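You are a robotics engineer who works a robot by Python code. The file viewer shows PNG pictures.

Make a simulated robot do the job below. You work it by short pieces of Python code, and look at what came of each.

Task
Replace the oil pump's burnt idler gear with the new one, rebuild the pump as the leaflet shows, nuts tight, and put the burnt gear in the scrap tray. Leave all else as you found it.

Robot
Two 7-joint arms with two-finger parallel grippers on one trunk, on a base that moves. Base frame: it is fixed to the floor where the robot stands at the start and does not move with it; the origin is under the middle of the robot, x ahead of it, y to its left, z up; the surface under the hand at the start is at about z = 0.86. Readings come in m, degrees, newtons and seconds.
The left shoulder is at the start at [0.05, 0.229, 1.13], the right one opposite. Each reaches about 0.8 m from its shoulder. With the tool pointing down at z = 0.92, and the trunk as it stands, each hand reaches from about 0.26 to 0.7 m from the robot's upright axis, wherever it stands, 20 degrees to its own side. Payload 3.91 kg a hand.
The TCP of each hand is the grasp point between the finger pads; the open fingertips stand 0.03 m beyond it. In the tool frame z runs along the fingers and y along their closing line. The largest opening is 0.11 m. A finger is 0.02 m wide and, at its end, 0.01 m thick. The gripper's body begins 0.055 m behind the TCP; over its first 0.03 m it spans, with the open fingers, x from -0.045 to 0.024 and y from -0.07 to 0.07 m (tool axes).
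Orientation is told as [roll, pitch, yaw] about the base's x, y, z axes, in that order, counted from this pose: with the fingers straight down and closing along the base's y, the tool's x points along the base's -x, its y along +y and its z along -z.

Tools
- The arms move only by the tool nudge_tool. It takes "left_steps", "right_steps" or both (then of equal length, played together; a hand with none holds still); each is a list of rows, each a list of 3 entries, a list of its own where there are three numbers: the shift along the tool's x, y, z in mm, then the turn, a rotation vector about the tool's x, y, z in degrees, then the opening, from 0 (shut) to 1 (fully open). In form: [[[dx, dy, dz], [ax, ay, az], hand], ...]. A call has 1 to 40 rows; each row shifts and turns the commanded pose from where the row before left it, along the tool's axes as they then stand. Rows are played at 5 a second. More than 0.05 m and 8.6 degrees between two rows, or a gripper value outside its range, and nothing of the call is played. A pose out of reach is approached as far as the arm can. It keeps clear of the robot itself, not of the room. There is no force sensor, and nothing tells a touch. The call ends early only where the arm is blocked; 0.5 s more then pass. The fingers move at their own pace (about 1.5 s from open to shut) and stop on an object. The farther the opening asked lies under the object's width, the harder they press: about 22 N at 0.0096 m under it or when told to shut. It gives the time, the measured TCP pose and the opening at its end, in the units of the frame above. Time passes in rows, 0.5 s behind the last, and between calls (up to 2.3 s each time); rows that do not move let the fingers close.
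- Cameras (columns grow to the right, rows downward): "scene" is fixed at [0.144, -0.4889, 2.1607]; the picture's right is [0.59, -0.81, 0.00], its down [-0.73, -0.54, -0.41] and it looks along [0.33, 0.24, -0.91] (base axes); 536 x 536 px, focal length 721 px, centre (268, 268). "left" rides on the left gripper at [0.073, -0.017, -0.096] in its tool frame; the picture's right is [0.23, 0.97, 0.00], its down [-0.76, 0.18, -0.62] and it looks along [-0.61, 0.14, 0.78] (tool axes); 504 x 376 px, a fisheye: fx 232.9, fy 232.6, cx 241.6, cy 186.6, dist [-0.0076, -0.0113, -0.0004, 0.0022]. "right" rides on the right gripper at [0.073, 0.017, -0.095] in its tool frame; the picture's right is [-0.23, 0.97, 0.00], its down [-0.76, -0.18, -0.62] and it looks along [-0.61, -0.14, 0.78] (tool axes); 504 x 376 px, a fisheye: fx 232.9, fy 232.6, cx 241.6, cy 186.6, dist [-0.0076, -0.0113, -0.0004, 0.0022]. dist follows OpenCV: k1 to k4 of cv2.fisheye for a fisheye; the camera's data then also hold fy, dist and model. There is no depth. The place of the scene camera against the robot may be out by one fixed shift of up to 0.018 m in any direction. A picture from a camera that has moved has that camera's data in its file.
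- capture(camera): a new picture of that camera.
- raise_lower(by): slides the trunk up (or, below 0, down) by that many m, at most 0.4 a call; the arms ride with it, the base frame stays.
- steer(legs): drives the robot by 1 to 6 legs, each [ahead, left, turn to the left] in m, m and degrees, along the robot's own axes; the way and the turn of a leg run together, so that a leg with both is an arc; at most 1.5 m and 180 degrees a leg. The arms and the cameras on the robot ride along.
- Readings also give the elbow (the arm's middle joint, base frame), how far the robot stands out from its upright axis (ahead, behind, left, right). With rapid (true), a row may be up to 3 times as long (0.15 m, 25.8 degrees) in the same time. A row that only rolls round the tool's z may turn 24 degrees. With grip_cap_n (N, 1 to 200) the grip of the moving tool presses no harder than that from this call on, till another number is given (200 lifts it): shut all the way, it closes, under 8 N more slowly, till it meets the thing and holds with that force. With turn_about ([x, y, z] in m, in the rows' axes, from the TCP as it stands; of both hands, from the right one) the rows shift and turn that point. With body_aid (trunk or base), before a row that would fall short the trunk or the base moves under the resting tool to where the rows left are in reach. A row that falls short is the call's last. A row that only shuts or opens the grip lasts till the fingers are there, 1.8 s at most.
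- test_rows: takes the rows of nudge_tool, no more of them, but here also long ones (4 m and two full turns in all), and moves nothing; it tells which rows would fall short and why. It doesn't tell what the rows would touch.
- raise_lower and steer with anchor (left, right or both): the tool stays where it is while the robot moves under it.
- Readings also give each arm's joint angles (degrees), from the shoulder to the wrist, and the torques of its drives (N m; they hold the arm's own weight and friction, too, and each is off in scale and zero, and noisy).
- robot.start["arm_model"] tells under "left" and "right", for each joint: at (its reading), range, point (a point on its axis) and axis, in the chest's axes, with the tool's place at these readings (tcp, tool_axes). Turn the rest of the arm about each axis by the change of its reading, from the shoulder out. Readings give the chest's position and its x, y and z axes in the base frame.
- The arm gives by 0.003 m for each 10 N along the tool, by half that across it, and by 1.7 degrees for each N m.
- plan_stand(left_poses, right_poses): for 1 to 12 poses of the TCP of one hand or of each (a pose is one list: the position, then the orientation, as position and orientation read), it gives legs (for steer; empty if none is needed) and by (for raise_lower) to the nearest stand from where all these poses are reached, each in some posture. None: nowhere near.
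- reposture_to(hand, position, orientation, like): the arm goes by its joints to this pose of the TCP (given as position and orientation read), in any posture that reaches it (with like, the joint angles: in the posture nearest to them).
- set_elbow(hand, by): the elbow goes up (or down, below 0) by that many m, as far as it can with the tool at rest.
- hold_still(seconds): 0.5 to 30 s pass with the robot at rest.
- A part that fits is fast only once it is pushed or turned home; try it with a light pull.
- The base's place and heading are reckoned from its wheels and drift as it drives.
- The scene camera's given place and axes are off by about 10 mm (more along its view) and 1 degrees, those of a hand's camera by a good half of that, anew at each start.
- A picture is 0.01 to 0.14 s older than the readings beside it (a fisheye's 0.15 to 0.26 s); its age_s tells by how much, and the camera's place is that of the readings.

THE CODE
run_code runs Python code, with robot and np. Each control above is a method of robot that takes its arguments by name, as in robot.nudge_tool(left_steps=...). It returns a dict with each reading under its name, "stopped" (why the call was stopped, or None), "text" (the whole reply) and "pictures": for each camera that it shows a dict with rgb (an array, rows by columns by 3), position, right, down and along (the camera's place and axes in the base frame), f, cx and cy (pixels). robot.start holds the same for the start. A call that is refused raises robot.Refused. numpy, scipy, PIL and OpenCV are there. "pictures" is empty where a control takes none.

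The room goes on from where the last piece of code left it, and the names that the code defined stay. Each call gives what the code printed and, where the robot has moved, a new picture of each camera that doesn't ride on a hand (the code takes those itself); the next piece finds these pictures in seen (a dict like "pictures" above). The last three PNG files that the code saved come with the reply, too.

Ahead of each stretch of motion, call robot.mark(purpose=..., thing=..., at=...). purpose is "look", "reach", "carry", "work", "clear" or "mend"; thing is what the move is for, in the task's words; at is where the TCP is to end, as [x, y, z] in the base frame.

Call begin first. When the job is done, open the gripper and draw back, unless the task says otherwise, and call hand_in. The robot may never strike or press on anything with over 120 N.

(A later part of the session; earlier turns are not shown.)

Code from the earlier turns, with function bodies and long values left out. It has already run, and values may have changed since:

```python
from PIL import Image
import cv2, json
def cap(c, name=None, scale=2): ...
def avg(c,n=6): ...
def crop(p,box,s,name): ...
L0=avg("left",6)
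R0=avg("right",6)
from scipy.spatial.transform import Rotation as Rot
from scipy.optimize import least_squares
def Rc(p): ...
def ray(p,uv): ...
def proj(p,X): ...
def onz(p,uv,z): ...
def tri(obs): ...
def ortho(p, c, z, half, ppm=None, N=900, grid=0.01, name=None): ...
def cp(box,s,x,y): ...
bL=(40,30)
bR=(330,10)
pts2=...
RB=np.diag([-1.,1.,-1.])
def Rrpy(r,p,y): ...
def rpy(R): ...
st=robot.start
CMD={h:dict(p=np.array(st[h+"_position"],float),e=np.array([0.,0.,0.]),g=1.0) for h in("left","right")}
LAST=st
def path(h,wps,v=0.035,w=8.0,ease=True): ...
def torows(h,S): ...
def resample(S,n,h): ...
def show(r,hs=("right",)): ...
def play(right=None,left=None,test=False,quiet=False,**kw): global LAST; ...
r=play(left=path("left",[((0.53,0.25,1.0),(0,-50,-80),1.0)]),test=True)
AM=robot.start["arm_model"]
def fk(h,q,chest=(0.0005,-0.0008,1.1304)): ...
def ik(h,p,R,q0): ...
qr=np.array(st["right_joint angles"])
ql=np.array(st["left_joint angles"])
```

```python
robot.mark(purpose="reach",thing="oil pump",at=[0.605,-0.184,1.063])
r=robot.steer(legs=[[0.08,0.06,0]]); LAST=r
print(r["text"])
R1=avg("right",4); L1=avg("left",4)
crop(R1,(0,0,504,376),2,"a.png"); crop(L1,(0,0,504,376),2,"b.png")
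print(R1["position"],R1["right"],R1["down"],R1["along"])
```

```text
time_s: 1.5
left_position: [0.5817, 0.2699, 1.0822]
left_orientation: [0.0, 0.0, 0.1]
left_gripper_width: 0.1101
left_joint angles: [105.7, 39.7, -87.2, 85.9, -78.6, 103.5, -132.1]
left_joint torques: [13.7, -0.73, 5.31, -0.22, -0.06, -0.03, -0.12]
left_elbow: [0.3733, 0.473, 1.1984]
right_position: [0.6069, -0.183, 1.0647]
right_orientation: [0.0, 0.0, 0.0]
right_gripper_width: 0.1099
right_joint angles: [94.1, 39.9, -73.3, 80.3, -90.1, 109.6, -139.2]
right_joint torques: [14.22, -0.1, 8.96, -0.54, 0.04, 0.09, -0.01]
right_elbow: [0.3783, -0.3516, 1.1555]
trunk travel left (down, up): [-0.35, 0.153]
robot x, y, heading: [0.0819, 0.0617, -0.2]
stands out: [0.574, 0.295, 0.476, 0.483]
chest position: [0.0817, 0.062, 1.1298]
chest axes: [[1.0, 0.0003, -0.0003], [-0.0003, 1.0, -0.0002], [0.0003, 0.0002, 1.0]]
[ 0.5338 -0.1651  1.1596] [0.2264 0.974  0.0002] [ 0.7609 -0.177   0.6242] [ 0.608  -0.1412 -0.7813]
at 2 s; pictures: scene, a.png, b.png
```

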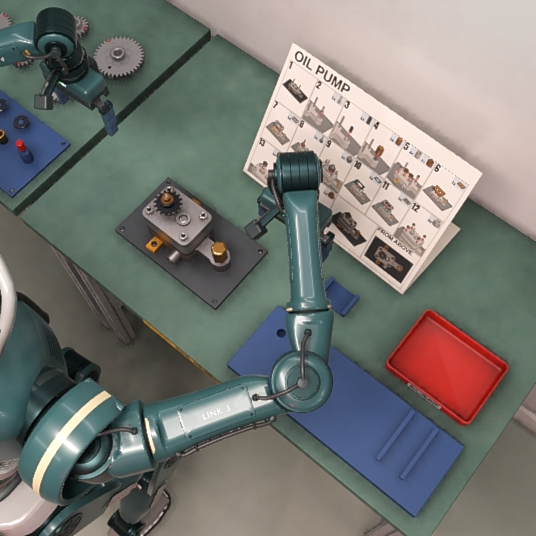

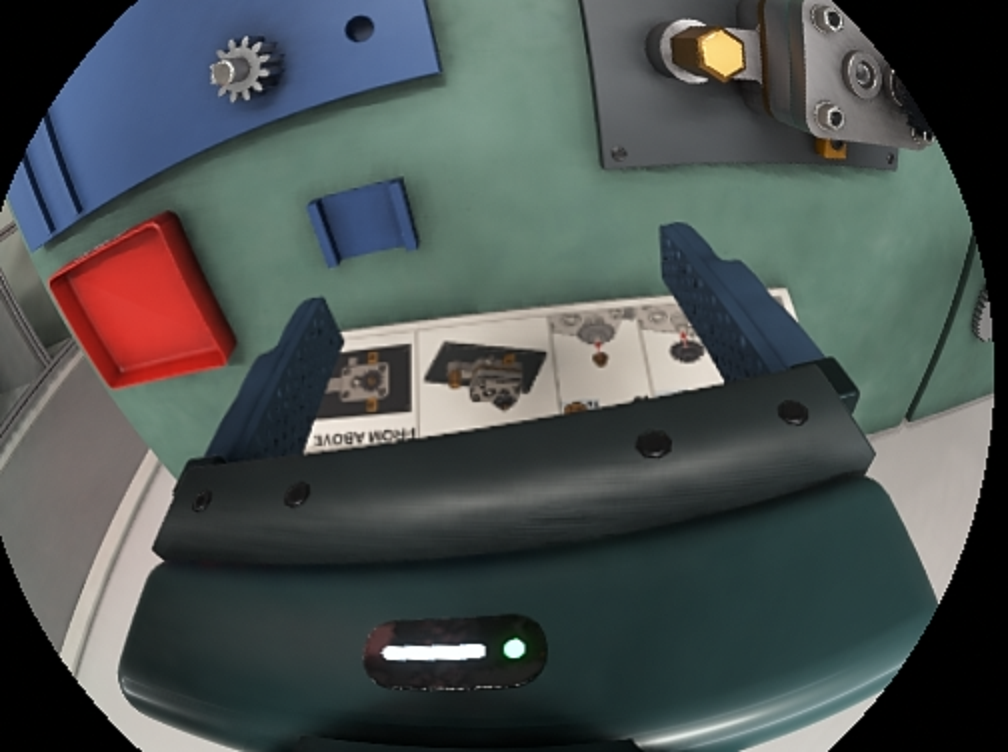

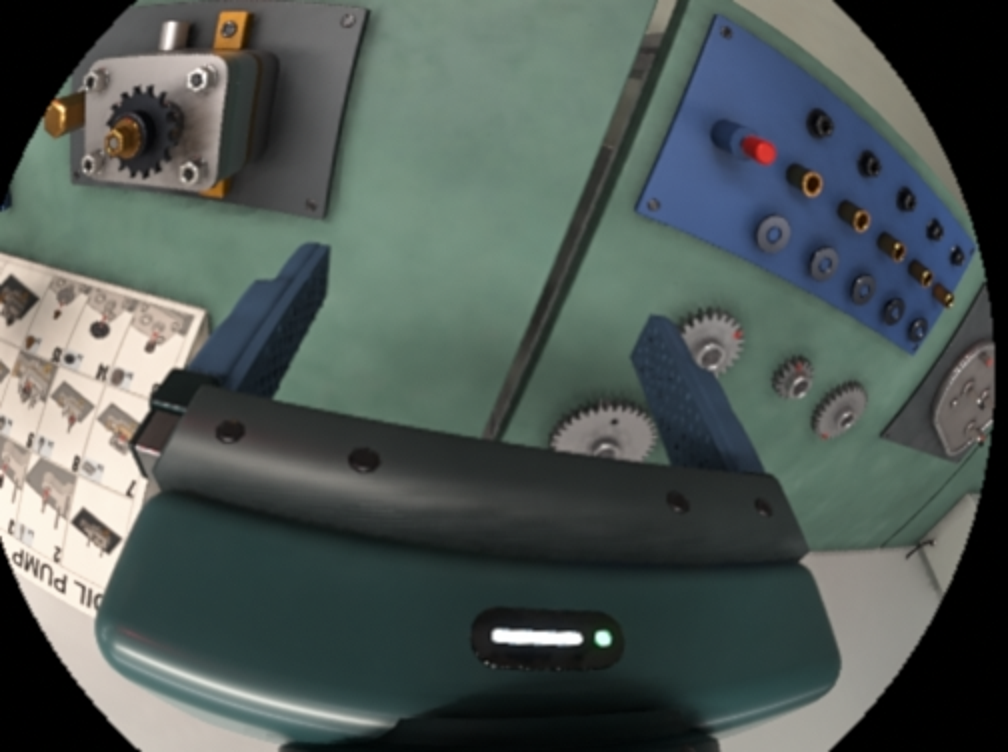

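```python
CMD["right"]["p"]=np.array([0.6071,-0.1827,1.0643]); CMD["left"]["p"]=np.array([0.5822,0.2704,1.0831]); CMD["left"]["e"]=np.array([0,0,0.05])
CH=np.array([0.081,0.061,1.13])
for uv in [(395,144),(250,155),(175,164)]: print(onz(R1,uv,0.86))
print(onz(L1,(106,154),0.86), tri([(L1,(381,76)),(L0,(388,139))]))
SR=path("right",[((0.705,-0.14,1.045),(0,-33,0),1.0)],v=0.02,w=5)
SL=path("left",[((0.50,0.26,1.04),(-35,0,15),0.5),((0.48,0.22,0.975),(-65,0,23),0.05)],v=0.025,w=6)
play(right=SR,left=SL,test=True);
```

```text
[0.736  0.0531 0.86  ]
[ 0.7109 -0.1933  0.86  ]
[ 0.6988 -0.311   0.86  ]
[0.7405 0.0582 0.86  ] (array([0.5046, 0.4372, 0.9008]), [array([-0.1,  0. ]), array([ 0.1, -0. ])])
13 every row is in reach
at 2 s; pictures: scene
```

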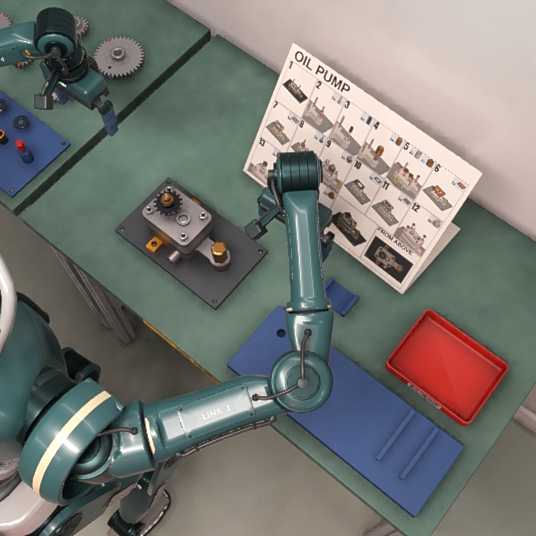

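```python
robot.mark(purpose="look",thing="leaflet",at=[0.705,-0.14,1.045])
play(right=SR,left=SL)
R2=avg("right",6); L2=avg("left",6)
def virt(p,target,up,fov,N=(1200,900),name=None):
    o=np.array(p["position"]); z=np.array(target)-o; z/=np.linalg.norm(z); x=np.cross(z,up); x/=np.linalg.norm(x); y=np.cross(z,x)
    f=N[0]/2/np.tan(np.radians(fov/2)); jj,ii=np.meshgrid(np.arange(N[0])-N[0]/2,np.arange(N[1])-N[1]/2)
    X=o+z+jj[...,None]/f*x+ii[...,None]/f*y
    uv=proj(p,X).astype(np.float32); im=cv2.remap(p["rgb"],uv[...,0],uv[...,1],cv2.INTER_CUBIC)
    if name: Image.fromarray(im).save(name)
    return im
virt(R2,(0.775,-0.15,0.93),(0,0,1),95,(1600,900),"a.png")
crop(L2,(0,0,504,376),2,"b.png")
virt(L2,(0.55,0.05,0.93),(0,0,1),45,(1000,800),"c.png");
```

```text
right t 4.6 pos [0.7047, -0.1381, 1.0456] err mm [-0.3  1.9  0.6] ori [0.0, -33.1, -0.3] cmd [  0. -33.   0.] w 0.1099 
   q [90.2, 37.3, -77.1, 85.0, -115.2, 80.2, -132.9] tq [15.04, 0.54, 9.7, 0.02, -0.31, -0.28, 0.01]  
left t 4.6 pos [0.4801, 0.2194, 0.9749] err mm [ 0.1 -0.6 -0.1] ori [-65.0, -0.2, 23.1] cmd [-65.   0.  23.] w 0.0058 
   q [66.0, 79.0, -80.7, 127.7, -59.1, 23.5, -138.7] tq [7.73, 2.99, 4.18, 2.18, 0.24, -0.73, -0.11]
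at 5 s; pictures: scene, a.png, b.png, c.png
```

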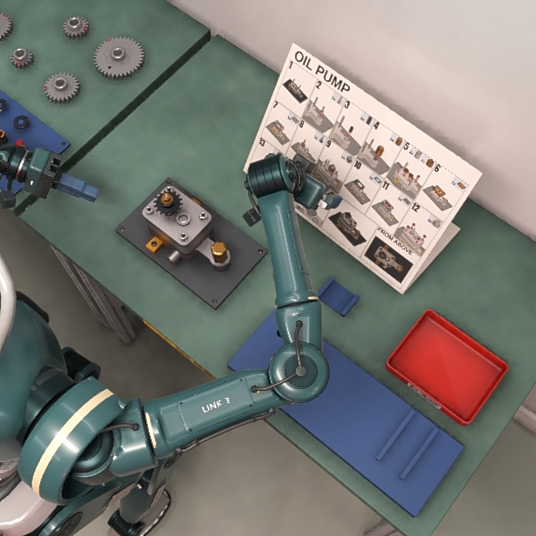

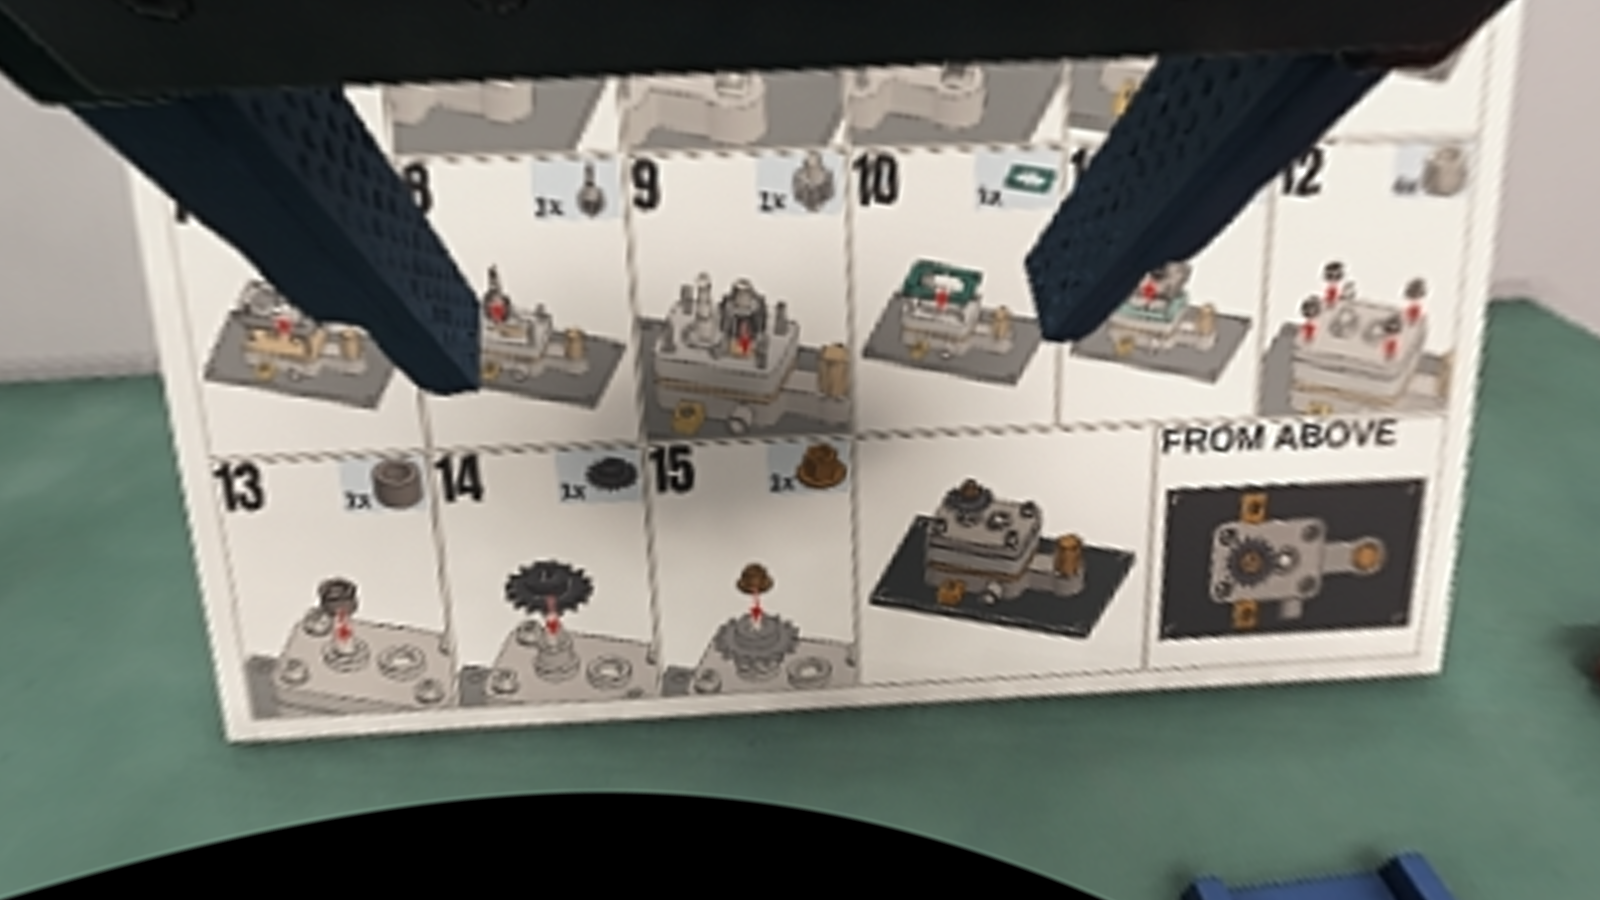

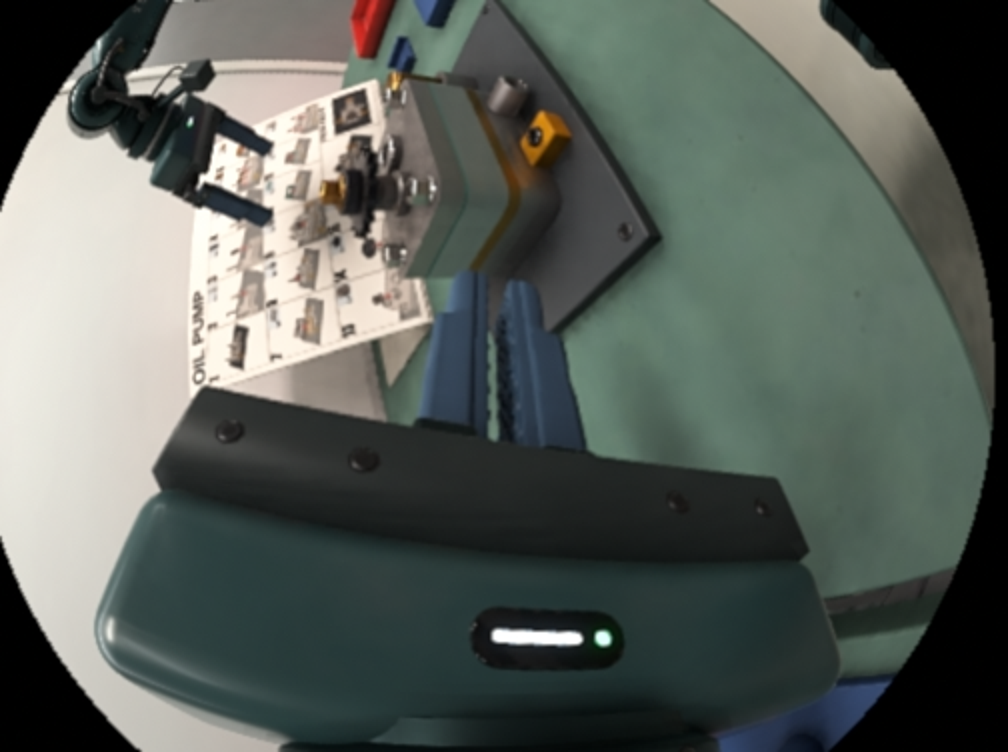

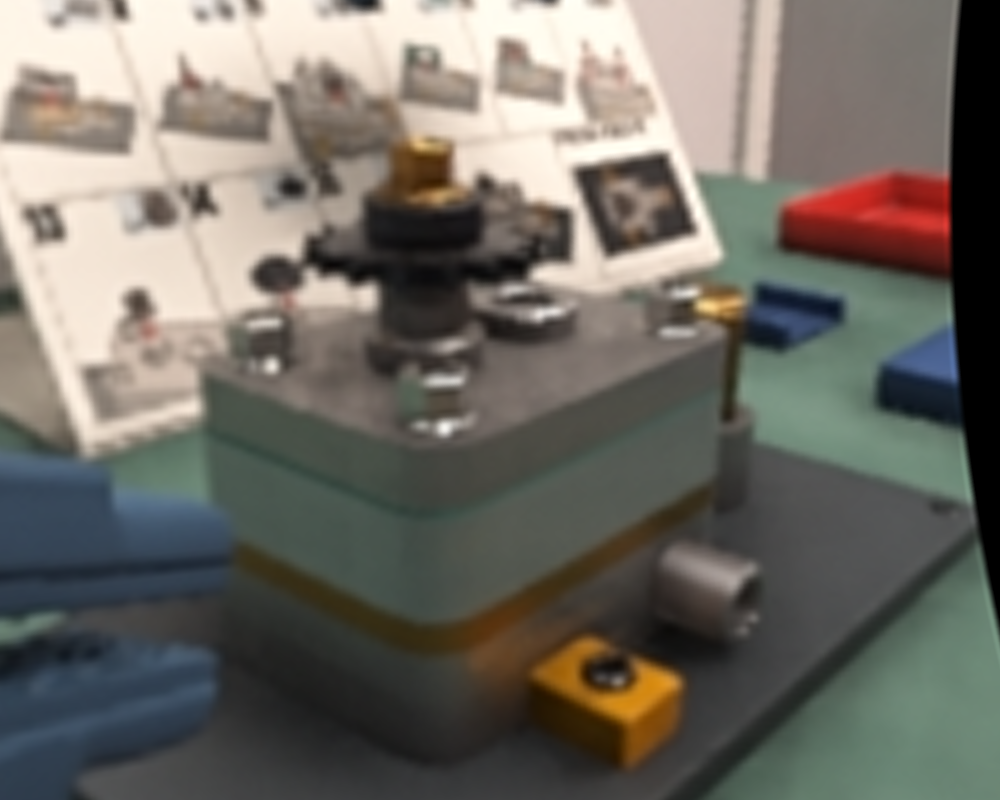

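```python
VIEWS={}
def snap(name=None,n=4,h="right"):
    p=avg(h,n); p["cmd_p"]=CMD[h]["p"].copy(); p["cmd_e"]=CMD[h]["e"].copy(); p["g"]=LAST[h+"_gripper_width"]
    p["rd_p"]=np.array(LAST[h+"_position"]); p["rd_e"]=np.array(LAST[h+"_orientation"]); p["q"]=np.array(LAST[h+"_joint angles"]); p["chest"]=np.array(LAST["chest position"])
    if name: VIEWS[name]=p
    return p
snap("leaf"); snap("Lside",6,"left")
S=path("right",[((0.553,0.03,1.07),(0,0,0),1.0),((0.553,0.077,1.05),(0,0,-90),1.0),(None,(0,0,-270),1.0)],v=0.025,w=6)
play(right=S,test=True)
robot.mark(purpose="reach",thing="brass sprocket nut",at=[0.553,0.077,1.04])
play(right=path("right",[((0.553,0.03,1.07),(0,0,0),1.0)],v=0.028,w=6)); A=snap("A")
crop(A,(0,0,504,376),2,"a.png")
virt(R2,(0.80,-0.15,0.965),(0,0,1),45,(1400,700),"b.png");
print(LAST["chest position"])
```

```text
33 every row is in reach
right t 6.9 pos [0.5531, 0.028, 1.0711] err mm [ 0.1 -2.   1.1] ori [-0.2, -0.2, -0.2] cmd [0. 0. 0.] w 0.1099 
   q [103.1, 16.4, -84.0, 82.9, -78.8, 101.2, -111.6] tq [14.14, 0.38, 9.98, -1.79, 0.09, 0.16, -0.03]  
[0.0808, 0.0605, 1.128]
at 7 s; pictures: scene, a.png, b.png
```

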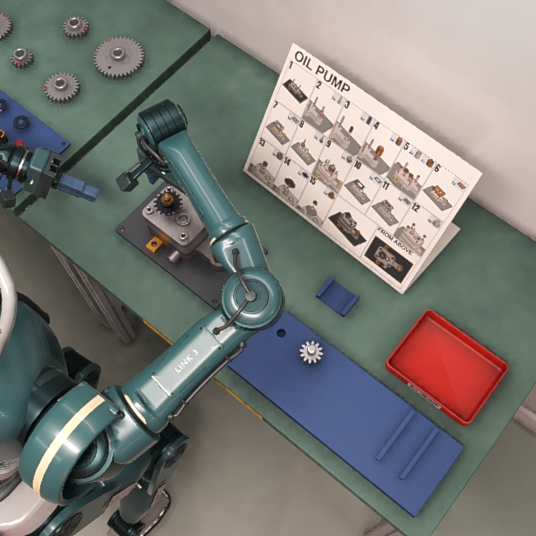

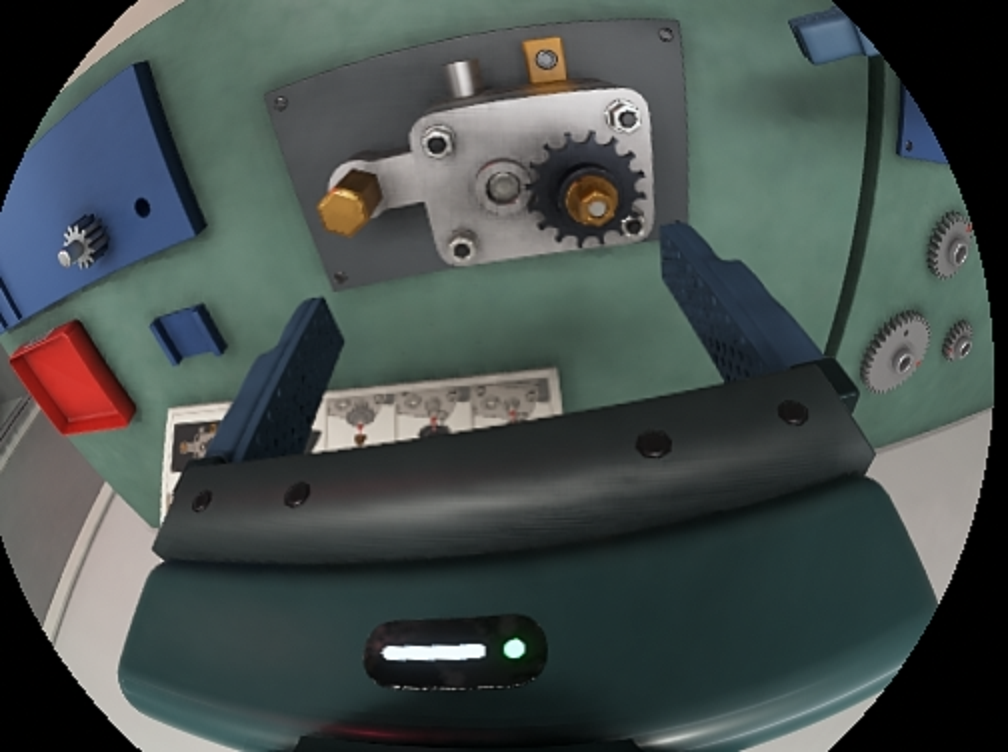

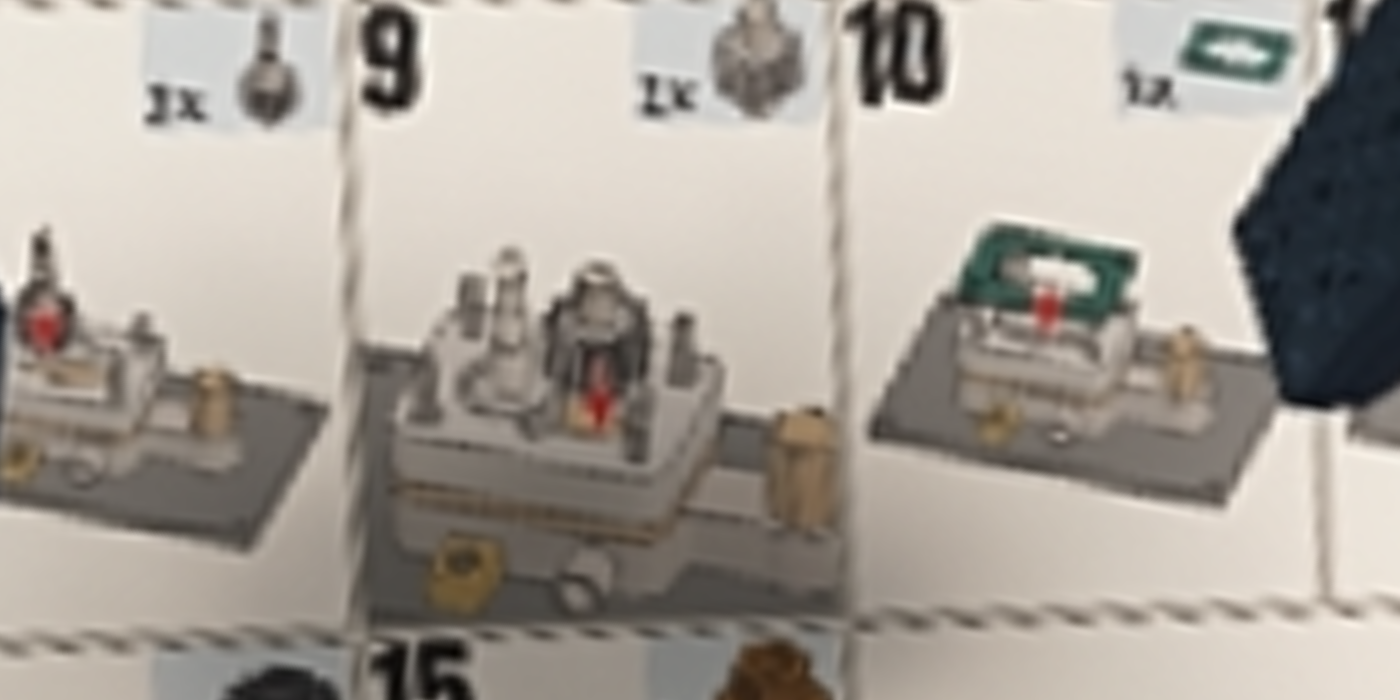

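```python
play(right=path("right",[((0.553,0.077,1.055),(0,0,-90),1.0)],w=8.3)); B=snap("B")
play(right=path("right",[(None,(0,0,-180),1.0)])); C=snap("C")
play(right=path("right",[((0.553,0.077,1.04),(0,0,-255),1.0)],w=8.3)); D=snap("D")
LD=snap("LD",4,"left")
crop(B,(0,0,504,260),3,"a.png"); crop(C,(0,0,504,260),3,"b.png"); crop(D,(0,0,504,260),3,"c.png")
for k in "ABCD":
    p=VIEWS[k]; P,Q,_=fk("right",p["q"],CH); print(k,(P-p["cmd_p"])*1000,rpy(Q),p["chest"])
```

```text
right t 9.7 pos [0.5513, 0.0769, 1.054] err mm [-1.7 -0.1 -1. ] ori [-0.1, 0.0, -89.9] cmd [  0.   0. -90.] w 0.1099 
   q [105.9, 8.4, -90.5, 77.1, -75.0, 95.4, -20.8] tq [14.01, 1.77, 8.55, -2.36, 0.02, 0.15, 0.06]  
right t 11.0 pos [0.5519, 0.0755, 1.0544] err mm [-1.1 -1.5 -0.6] ori [-0.1, -0.1, 179.9] cmd [   0.    0. -180.] w 0.1099 
   q [110.3, 8.5, -97.5, 77.4, -69.3, 90.2, 67.8] tq [14.62, 1.14, 9.16, -2.59, -0.03, 0.14, -0.08]  
right t 13.4 pos [0.5531, 0.0762, 1.0403] err mm [ 0.1 -0.8  0.3] ori [-0.2, 0.0, 104.8] cmd [   0.    0. -255.] w 0.1099 
   q [115.0, 7.4, -106.3, 78.5, -63.1, 83.2, 141.2] tq [14.28, 1.35, 8.03, -3.09, 0.1, 0.03, 0.01]  
A [ 0.1681 -1.7718  1.9414] [-0.2682 -0.1879 -0.1729] [0.0808 0.0605 1.128 ]
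B [-1.1853  1.3662  2.1886] [ -0.0888  -0.1315 -89.8697] [0.08   0.0602 1.1281]
C [ 0.2604 -0.3036 -1.5652] [ -0.1538  -0.1357 179.8325] [0.0805 0.0596 1.1303]
D [0.1487 0.5336 0.5204] [ -0.2185  -0.1177 104.7464] [0.0812 0.06   1.1292]
at 13 s; pictures: scene, a.png, b.png, c.png
```

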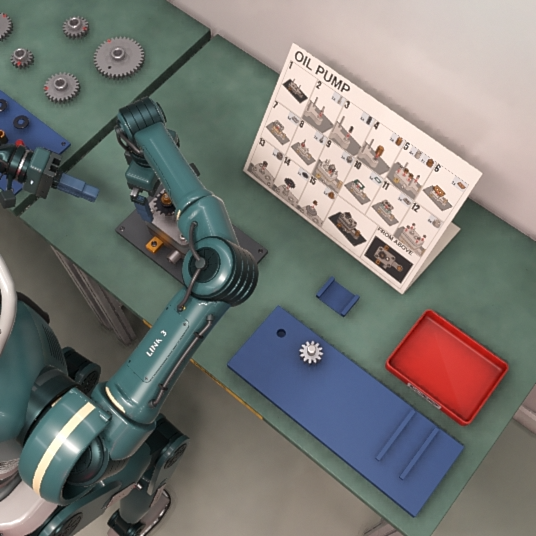

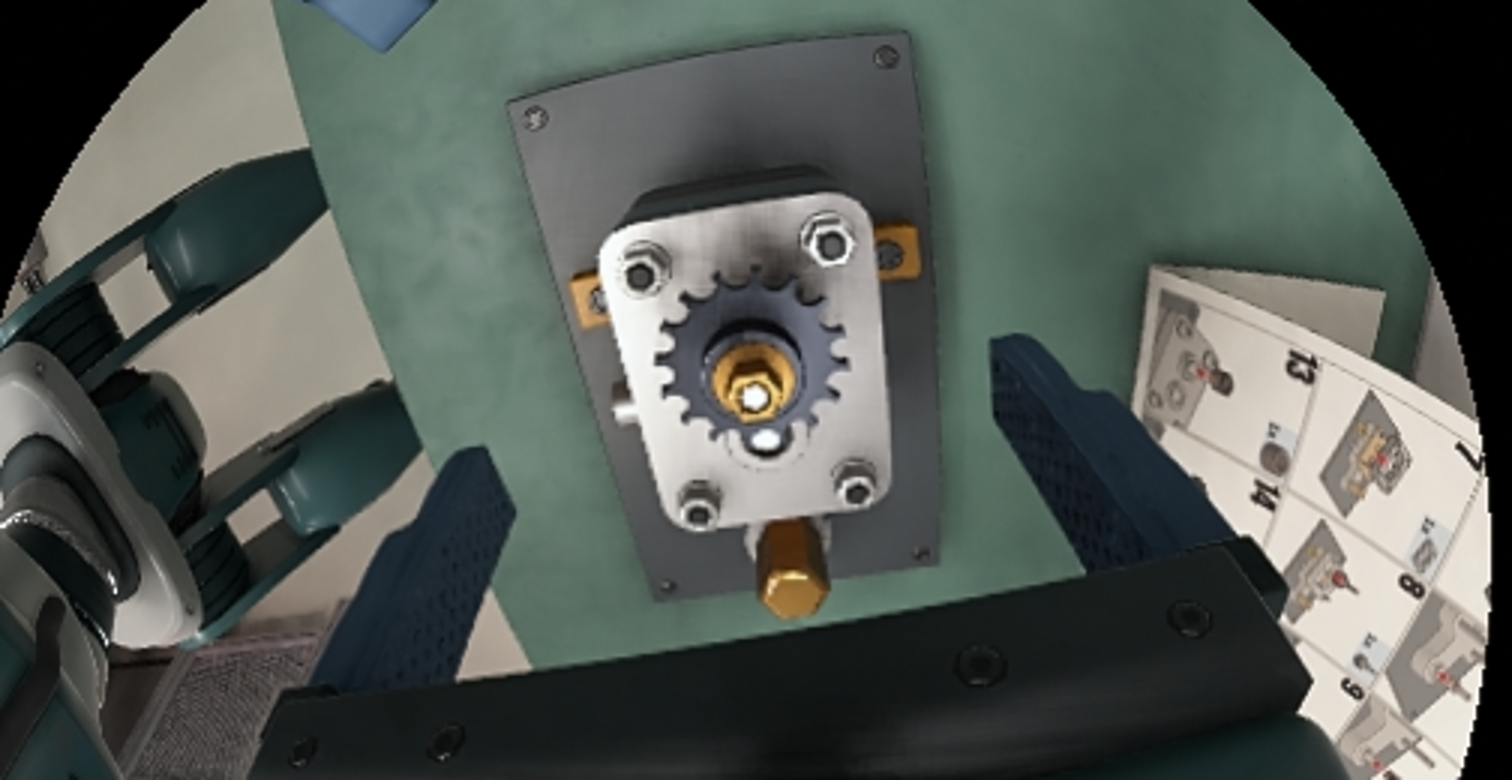

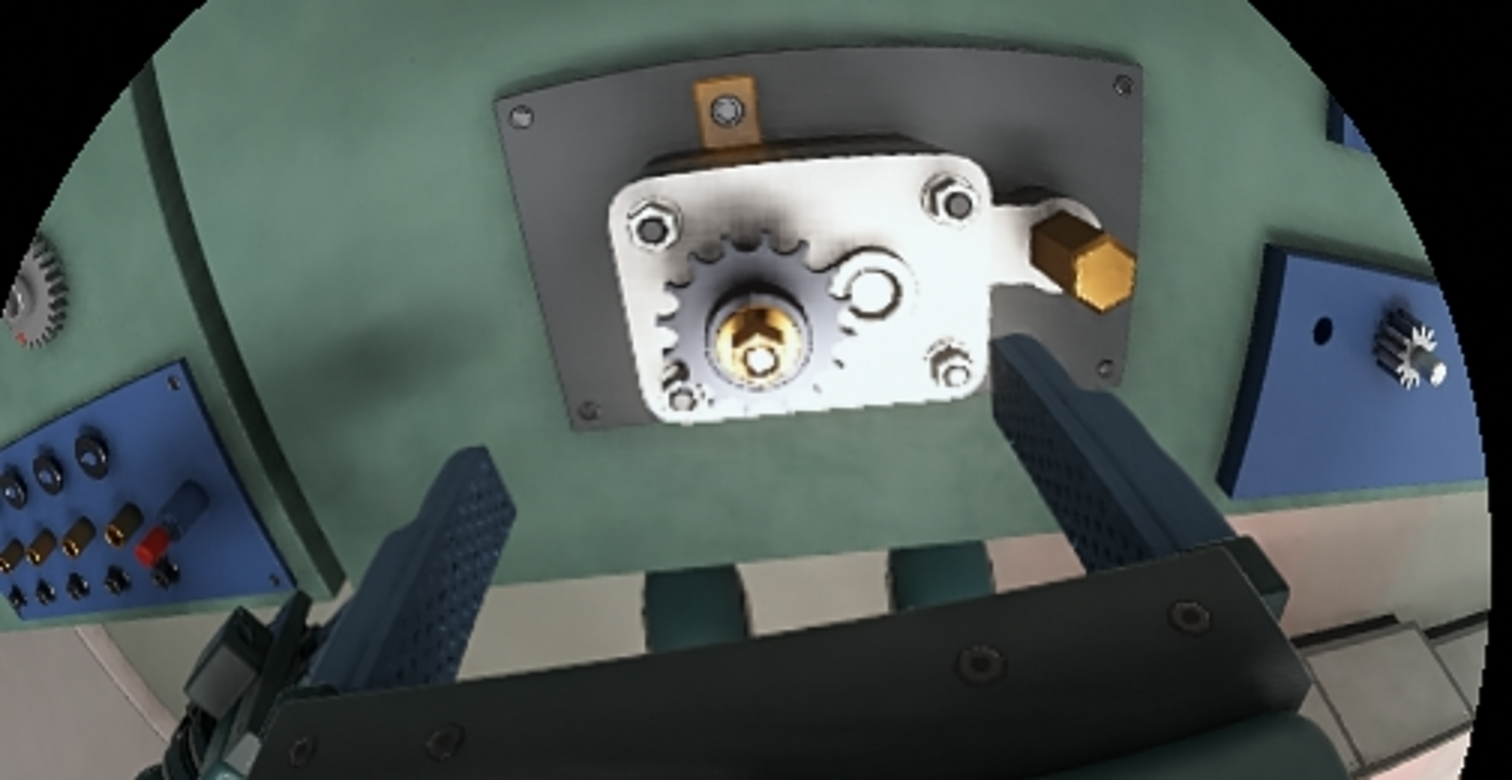

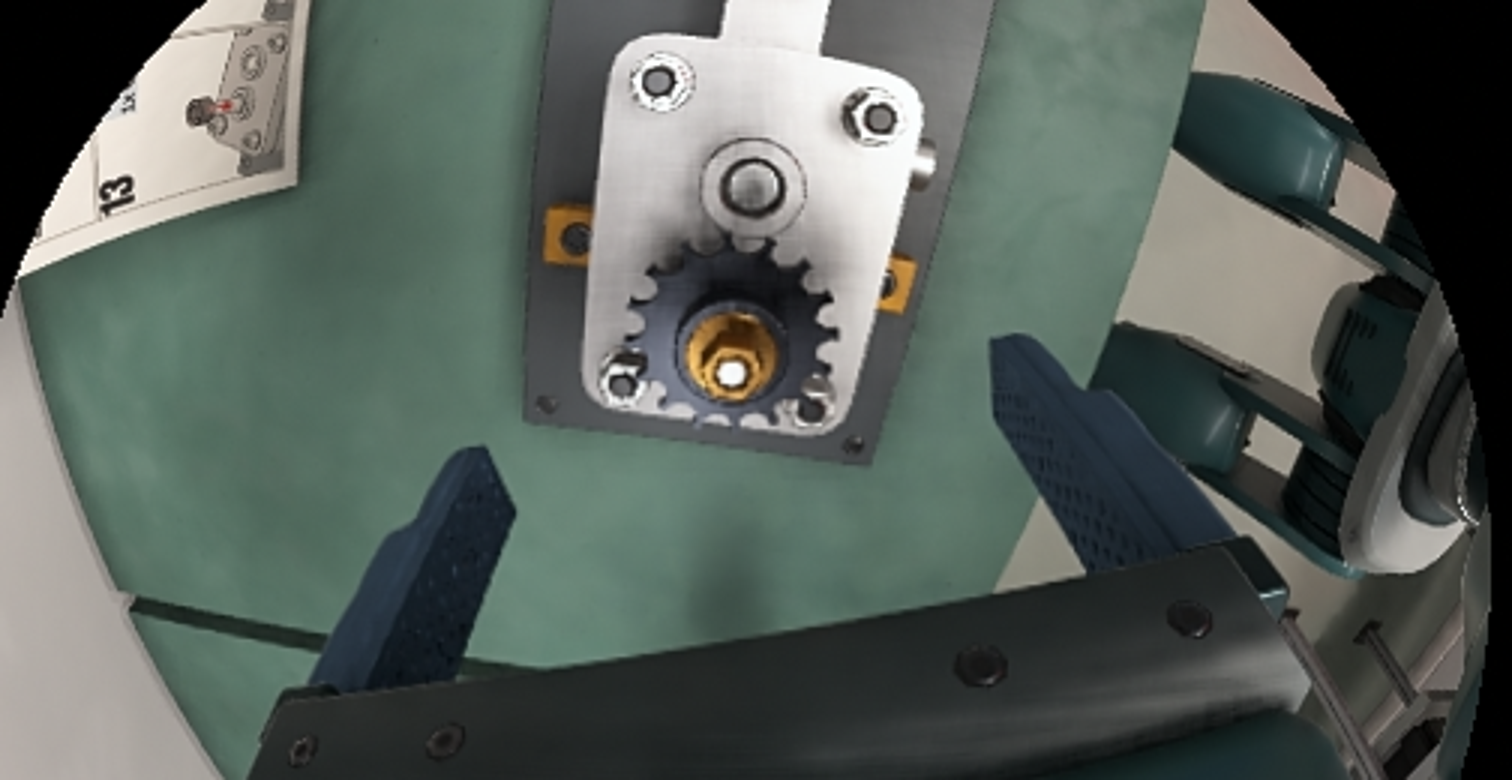

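```python
PK={"A":(2,dict(sFR=(437,146),sFL=(627,119),sBR=(462,249),sBL=(632,226),shaft=(597,208),idler=(503,187),cFR=(281,103),cFL=(666,35),cBR=(340,277),kF=(546,59),cap=(341,213))),
"B":(3,dict(sFL=(640,276),sBL=(832,245),sFR=(699,514),sBR=(857,492),shaft=(754,397),cFL=(535,118),cBL=(886,56),cFR=(666,586),cBR=(921,553),cap=(794,589),kB=(889,255))),
"C":(3,dict(sBL=(652,230),sBR=(958,205),sFL=(682,400),sFR=(956,375),shaft=(761,359),idler=(872,293),cBL=(521,116),cBR=(1123,85),cFL=(589,410),cFR=(1106,368),kB=(726,110),cap=(1104,277))),
"D":(3,dict(sBR=(657,81),sFR=(879,119),sBL=(622,384),sFL=(812,410),shaft=(731,373),idler=(752,187),cBL=(546,404),cFL=(853,445),kB=(576,238)))}
OBS={k:{n:np.array(cp((0,0),s,*uv)) for n,uv in d.items()} for k,(s,d) in PK.items()}
# nominal mount from the readings
ms=[];rs=[]
for k in list("ABCD")+["leaf"]:
    p=VIEWS[k]; Rt=Rrpy(*p["rd_e"]); ms.append(Rt.T@(p["position"]-p["rd_p"])); rs.append(Rt.T@Rc(p)); print(k,ms[-1]*1000, np.degrees(Rot.from_matrix(rs[0].T@rs[-1]).as_rotvec()))
M0t=np.mean(ms,0); M0R=Rot.from_matrix(np.array(rs)).mean().as_matrix(); print(M0t,M0R)
def mk(p,pos,R):
    q=dict(p); q["position"]=pos; q["right"],q["down"],q["along"]=R.T; return q
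def camof(p,m,dp=np.zeros(6),base="cmd"):
    P=p["cmd_p"]+dp[:3]/1000; R=Rot.from_rotvec(np.radians(dp[3:])).as_matrix()@Rrpy(*p["cmd_e"])
    return mk(p,P+R@(M0t+m[:3]/1000),R@M0R@Rot.from_rotvec(np.radians(m[3:])).as_matrix())
def BA(OBS,sp=0.8,sr=0.15,extra=None):
    names=sorted({n for d in OBS.values() for n in d}); ks=list(OBS)
    X0=np.array([tri([(VIEWS[k],OBS[k][n]) for k in ks if n in OBS[k]]+([(L0,cp(bL,6,635,243))] if n=="kF" else []))[0] for n in names])
    def un(x): return x[:6],x[6:6+6*len(ks)].reshape(-1,6),X0+x[6+6*len(ks):].reshape(-1,3)/1000
    def f(x):
        m,dp,X=un(x); res=[m[:3]/4,m[3:]/0.5,(dp[:,:3]/sp).ravel(),(dp[:,3:]/sr).ravel(),x[6+6*len(ks):]/50]
        for i,k in enumerate(ks):
            c=camof(VIEWS[k],m,dp[i]); ns=list(OBS[k]); res.append(((proj(c,X[[names.index(n) for n in ns]])-np.array([OBS[k][n] for n in ns]))/0.25).ravel())
        if extra: res.append(extra(m))
        return np.concatenate(res)
    s=least_squares(f,np.zeros(6+6*len(ks)+3*len(names)),loss="soft_l1"); m,dp,X=un(s.x)
    cov=np.linalg.inv(s.jac.T@s.jac); print("mount",m,"sd",np.sqrt(np.diag(cov))[:6],"cost",s.cost,len(s.fun))
    for k,d in zip(ks,dp): print(k,d.round(2))
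    for n,x in zip(names,X): print(n,x)
    return m,dict(zip(ks,dp)),dict(zip(names,X))
MNT,DP,PT=BA(OBS)
crop(VIEWS["B"],(125,135,185,195),14,"a.png"); crop(VIEWS["B"],(315,100,375,160),14,"b.png")
```

```text
A [ 73.8338  17.3125 -94.2193] [0. 0. 0.]
B [ 73.4671  18.7601 -96.3329] [-0.0943  0.0748 -0.0048]
C [ 74.9657  17.1042 -94.361 ] [-0.1262 -0.0498 -0.0358]
D [ 72.3459  16.716  -94.5589] [-0.0552 -0.0501  0.0362]
leaf [ 73.2336  15.6107 -93.8179] [ 0.0096  0.216  -0.0615]
[ 0.0736  0.0171 -0.0947] [[-0.2266 -0.7618 -0.6069]
 [ 0.974  -0.177  -0.1415]
 [ 0.0003 -0.6232  0.7821]]
mount [-4.2342 -3.7595  2.5003 -1.4644 -0.1743  0.1599] sd [1.9645 0.9099 4.9586 0.2263 0.3466 0.4115] cost 80.47305155692285 155
A [ 0.81 -0.99  0.06  0.04 -0.36 -2.52]
B [-0.1   1.91 -0.11  0.06  0.1  -2.37]
C [-0.03 -0.24 -0.05 -0.    0.04  0.3 ]
D [-0.52  0.11  0.02 -0.12  0.01  1.3 ]
cBL [0.6293 0.1432 0.8688]
cBR [ 0.6051 -0.0966  0.8714]
cFL [0.4959 0.156  0.8714]
cFR [ 0.4724 -0.0826  0.8726]
cap [ 0.5428 -0.0478  0.9359]
idler [0.551  0.0361 0.9485]
kB [0.6098 0.0666 0.8852]
kF [0.499  0.0767 0.8919]
sBL [0.5843 0.0936 0.952 ]
sBR [0.5757 0.0083 0.9527]
sFL [0.5297 0.0991 0.9527]
sFR [0.5217 0.0139 0.9538]
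shaft [0.5547 0.071  0.9914]
at 13 s; pictures: a.png, b.png
```

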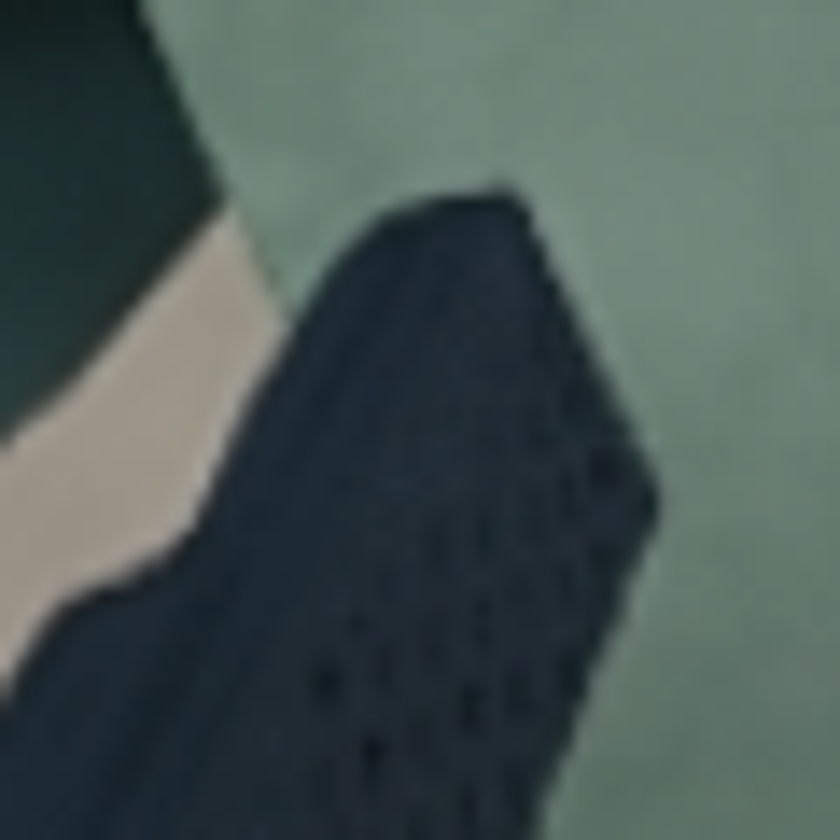

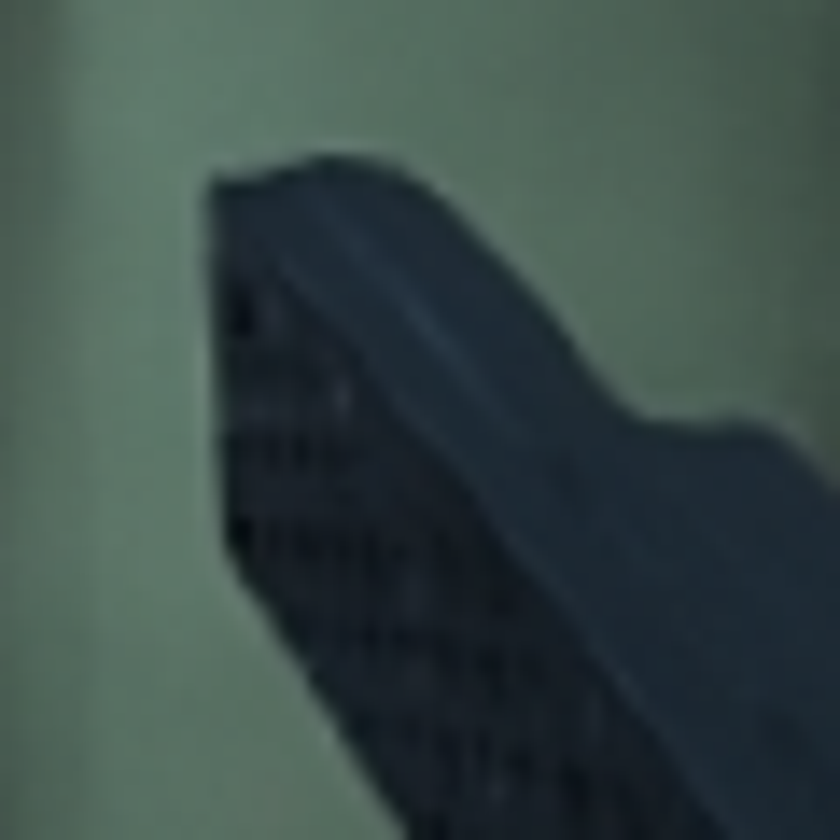

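```python
r=robot.capture(camera="right"); print(r["text"]); print(r.keys())
D2=snap("D2")
def flow(a,b,pts):
    ga=cv2.cvtColor(a["rgb"],cv2.COLOR_RGB2GRAY); gb=cv2.cvtColor(b["rgb"],cv2.COLOR_RGB2GRAY)
    q,s,e=cv2.calcOpticalFlowPyrLK(ga,gb,np.float32(pts).reshape(-1,1,2),None,winSize=(15,15),maxLevel=2); return q.reshape(-1,2)
pp=np.array(list(OBS["D"].values())); print(dict(zip(OBS["D"],(flow(VIEWS["D"],D2,pp)-pp).round(2).tolist())))
print(D2["position"],VIEWS["D"]["position"],D2["right"],VIEWS["D"]["right"],D2["age_s"])
tips=[cp((125,135),14,515,185),cp((125,135),14,663,500),cp((315,100),14,205,175),cp((315,100),14,225,545)]
T=np.array([[0.01,-0.055,0.03],[-0.01,-0.055,0.03],[0.01,0.055,0.03],[-0.01,0.055,0.03]])
def toolcam(m,p=D2): return mk(p,M0t+m[:3]/1000,M0R@Rot.from_rotvec(np.radians(m[3:])).as_matrix())
print(np.array(tips)); print(proj(toolcam(np.zeros(6)),T)); print(proj(toolcam(MNT),T))
```

```text
taken
dict_keys(['stopped', 'text', 'taken', 'pictures'])
{'sBR': [0.01, -0.0], 'sFR': [0.03, -0.0], 'sBL': [0.0, 0.02], 'sFL': [0.02, 0.02], 'shaft': [-0.01, 0.0], 'idler': [0.04, -0.02], 'cBL': [0.02, 0.2], 'cFL': [-0.08, 0.01], 'kB': [0.08, -0.03]}
[0.5551 0.0019 1.1348] [0.5551 0.0019 1.1348] [-0.9996 -0.0281 -0.0044] [-0.9996 -0.0281 -0.0044] 0.235
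[[161.3214 147.75  ]
 [171.8929 170.25  ]
 [329.1786 112.0357]
 [330.6071 138.4643]]
[[157.1777 161.656 ]
 [168.7906 184.8016]
 [326.7561 127.0311]
 [327.7981 154.6578]]
[[158.9312 151.6807]
 [170.9294 175.7628]
 [334.2967 115.6221]
 [335.0406 144.253 ]]
at 13 s; pictures: none, as the robot has not moved
```

```python
LAST=robot.hold_still(seconds=1.0); show(LAST); print(LAST["chest position"],LAST["chest axes"])
D3=snap("D3")
print(dict(zip(OBS["D"],(flow(VIEWS["D"],D3,pp)-pp).round(2).tolist())))
print(D3["position"],D3["right"])
# free poses: relative camera rotations between the views
MNT,DP,PT=BA(OBS,sp=1.0,sr=3)
```

```text
right t 14.4 pos [0.553, 0.0763, 1.0402] err mm [ 0.  -0.7  0.2] ori [-0.2, 0.0, 105.1] cmd [   0.    0. -255.] w 0.1099 
   q [115.0, 7.4, -106.3, 78.5, -63.1, 83.3, 141.0] tq [14.06, 2.17, 8.58, -3.46, 0.08, 0.11, -0.04]  
[0.0812, 0.06, 1.1292] [[1.0, 0.0003, 0.0], [-0.0003, 1.0, 0.0], [0.0, 0.0, 1.0]]
{'sBR': [-6.76, 1.94], 'sFR': [-5.58, -3.77], 'sBL': [1.28, 2.21], 'sFL': [1.94, -1.55], 'shaft': [-0.59, 0.2], 'idler': [-3.63, -0.51], 'cBL': [3.74, 3.73], 'cFL': [4.18, -2.8], 'kB': [-1.44, 3.38]}
[0.5548 0.0014 1.134 ] [-0.9995 -0.0329 -0.0039]
mount [-4.8295 -4.1662  2.2754 -0.2089 -0.1147  0.0565] sd [2.7027 1.2737 4.7974 0.5348 0.495  0.49  ] cost 34.155350800218415 155
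A [ 0.38 -1.88  0.33 -0.22 -2.55 -2.76]
B [ 0.17  1.23 -0.42 -1.27 -0.07 -2.57]
C [-0.11 -0.27 -0.05  0.17  0.9   0.28]
D [-0.45  0.39  0.01  1.13 -0.49  1.28]
cBL [0.6317 0.1433 0.8662]
cBR [ 0.6077 -0.0986  0.8682]
cFL [0.4976 0.1561 0.8678]
cFR [ 0.4737 -0.0839  0.8686]
cap [ 0.5438 -0.0496  0.932 ]
idler [0.5522 0.0354 0.9449]
kB [0.6121 0.0662 0.8822]
kF [0.5002 0.0759 0.8921]
sBL [0.5858 0.0935 0.949 ]
sBR [0.5771 0.0073 0.9494]
sFL [0.5306 0.0991 0.949 ]
sFR [0.5225 0.0129 0.9499]
shaft [0.5555 0.0708 0.9881]
at 14 s; pictures: scene
```

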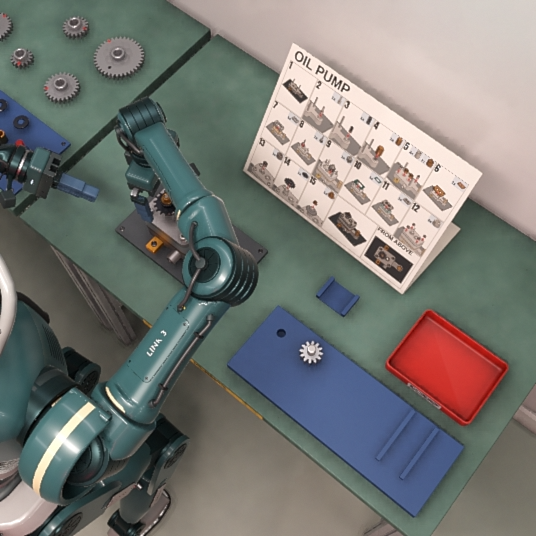

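```python
def snap(name=None,n=4,h="right",wait=True):
    global LAST
    if wait: LAST=robot.hold_still(seconds=0.5)
    p=avg(h,n); p["cmd_p"]=CMD[h]["p"].copy(); p["cmd_e"]=CMD[h]["e"].copy(); p["g"]=LAST[h+"_gripper_width"]
    p["rd_p"]=np.array(LAST[h+"_position"]); p["rd_e"]=np.array(LAST[h+"_orientation"]); p["q"]=np.array(LAST[h+"_joint angles"]); p["chest"]=np.array(LAST["chest position"])
    if name: VIEWS[name]=p
    return p
R0["cmd_p"]=np.array([0.5261,-0.2437,1.0643]); R0["cmd_e"]=np.zeros(3); VIEWS["R0"]=R0
OBS["R0"]={k:np.array(cp(bR,6,*v)) for k,v in dict(sFR=(733,420),sBR=(694,668),cap=(462,510),kF=(706,248),cFR=(131,122)).items()}
OBS["D3"]=dict(zip(OBS["D"],flow(VIEWS["D"],D3,pp).astype(float)))
SIG={k:(2.0,2.0) for k in "ABCD"}; SIG["R0"]=(1.0,0.1)
def BA(OBS,verbose=True):
    names=sorted({n for d in OBS.values() for n in d}); ks=list(OBS)
    X0=np.array([PT[n] if n in PT else tri([(VIEWS[k],OBS[k][n]) for k in ks if n in OBS[k]])[0] for n in names])
    sg=np.array([[SIG.get(k,(0.5,0.1))[0]]*3+[SIG.get(k,(0.5,0.1))[1]]*3 for k in ks])
    def un(x): return x[:6],x[6:6+6*len(ks)].reshape(-1,6),X0+x[6+6*len(ks):].reshape(-1,3)/1000
    def f(x):
        m,dp,X=un(x); res=[m[:3]/5,m[3:]/0.6,(dp/sg).ravel(),x[6+6*len(ks):]/50]
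        for i,k in enumerate(ks):
            c=camof(VIEWS[k],m,dp[i]); ns=list(OBS[k]); res.append(((proj(c,X[[names.index(n) for n in ns]])-np.array([OBS[k][n] for n in ns]))/0.25).ravel())
        res.append(((proj(toolcam(m),T)-np.array(tips))/0.5).ravel())
        for g in (["sFL","sFR","sBL","sBR"],["cFL","cFR","cBL","cBR"]):
            z=X[[names.index(n) for n in g],2]*1000; res.append((z-z.mean())/0.1)
        return np.concatenate(res)
    s=least_squares(f,np.zeros(6+6*len(ks)+3*len(names)),loss="soft_l1"); m,dp,X=un(s.x)
    cov=np.linalg.inv(s.jac.T@s.jac); sd=np.sqrt(np.diag(cov)); print("mount",m,"sd",sd[:6],"cost",s.cost,len(s.fun))
    print("tips res",(proj(toolcam(m),T)-np.array(tips)).round(1).tolist())
    for k,d in zip(ks,dp): print(k,d.round(2))
    for n,x,e in zip(names,X,sd[6+6*len(ks):].reshape(-1,3)): print(n,x,e.round(1))
    return m,dict(zip(ks,dp)),dict(zip(names,X))
MNT,DP,PT=BA(OBS)
for a,b in [("sFL","sFR"),("sFL","sBL"),("cFL","cFR"),("cFL","cBL"),("shaft","idler")]: d=PT[a]-PT[b]; print(a,b,np.linalg.norm(d[:2])*1000,np.degrees(np.arctan2(d[1],d[0])))
def C_(k): return camof(VIEWS[k],MNT,DP.get(k,np.zeros(6)))
ortho(C_("D3"),PT["shaft"],PT["shaft"][2],0.04,grid=0.005,name="a.png")
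LD=snap("LD",6,"left",wait=False)
virt(LD,(0.55,0.06,0.985),(0,0,1),40,(1100,900),"b.png");
```

```text
mount [-4.5796 -2.7243 -5.079  -1.0954 -0.3099  0.1155] sd [0.5618 0.7307 0.5387 0.2026 0.2478 0.1751] cost 46.172132617133165 211
tips res [[-0.1, -0.7], [0.6, 0.3], [-0.0, -0.0], [-0.2, 1.3]]
A [ 0.08 -1.8   1.35 -0.03 -1.15  0.03]
B [-1.3   4.84  0.06 -0.25 -0.35  0.26]
C [ 1.06  1.55  0.41 -0.19 -0.13  3.16]
D [-0.26 -0.42  0.48 -0.06 -0.35  4.13]
R0 [-0.28  0.58 -0.19  0.01  0.02 -0.04]
D3 [ 0.09 -0.23 -0.09  0.02 -0.03  0.05]
cBL [0.6292 0.15   0.8677] [1.2 1.7 2.2]
cBR [ 0.6164 -0.1005  0.8677] [1.2 1.2 2.2]
cFL [0.4907 0.1571 0.8677] [0.9 1.6 2.2]
cFR [ 0.4773 -0.0923  0.8677] [0.8 0.8 2.2]
cap [ 0.5486 -0.0523  0.9348] [0.7 0.7 1.6]
idler [0.553  0.0356 0.9489] [0.5 0.7 1.7]
kB [0.6131 0.0698 0.8837] [1.  1.1 2.2]
kF [0.4979 0.076  0.8826] [0.7 1.1 2.6]
sBL [0.5846 0.0966 0.9533] [0.7 1.1 1.6]
sBR [0.5799 0.008  0.9534] [0.6 0.7 1.6]
sFL [0.5279 0.0997 0.9533] [0.6 1.1 1.6]
sFR [0.5233 0.0111 0.9534] [0.5 0.6 1.6]
shaft [0.5548 0.0721 0.9939] [0.5 0.9 1.4]
sFL sFR 88.75034747931328 87.08050369849119
sFL sBL 56.809001848327625 176.88962768075365
cFL cFR 249.77658127613225 86.9362619702118
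cFL cBL 138.71507948650273 177.05230848520043
shaft idler 36.51053699639238 87.1660867142032
at 14 s; pictures: a.png, b.png
```

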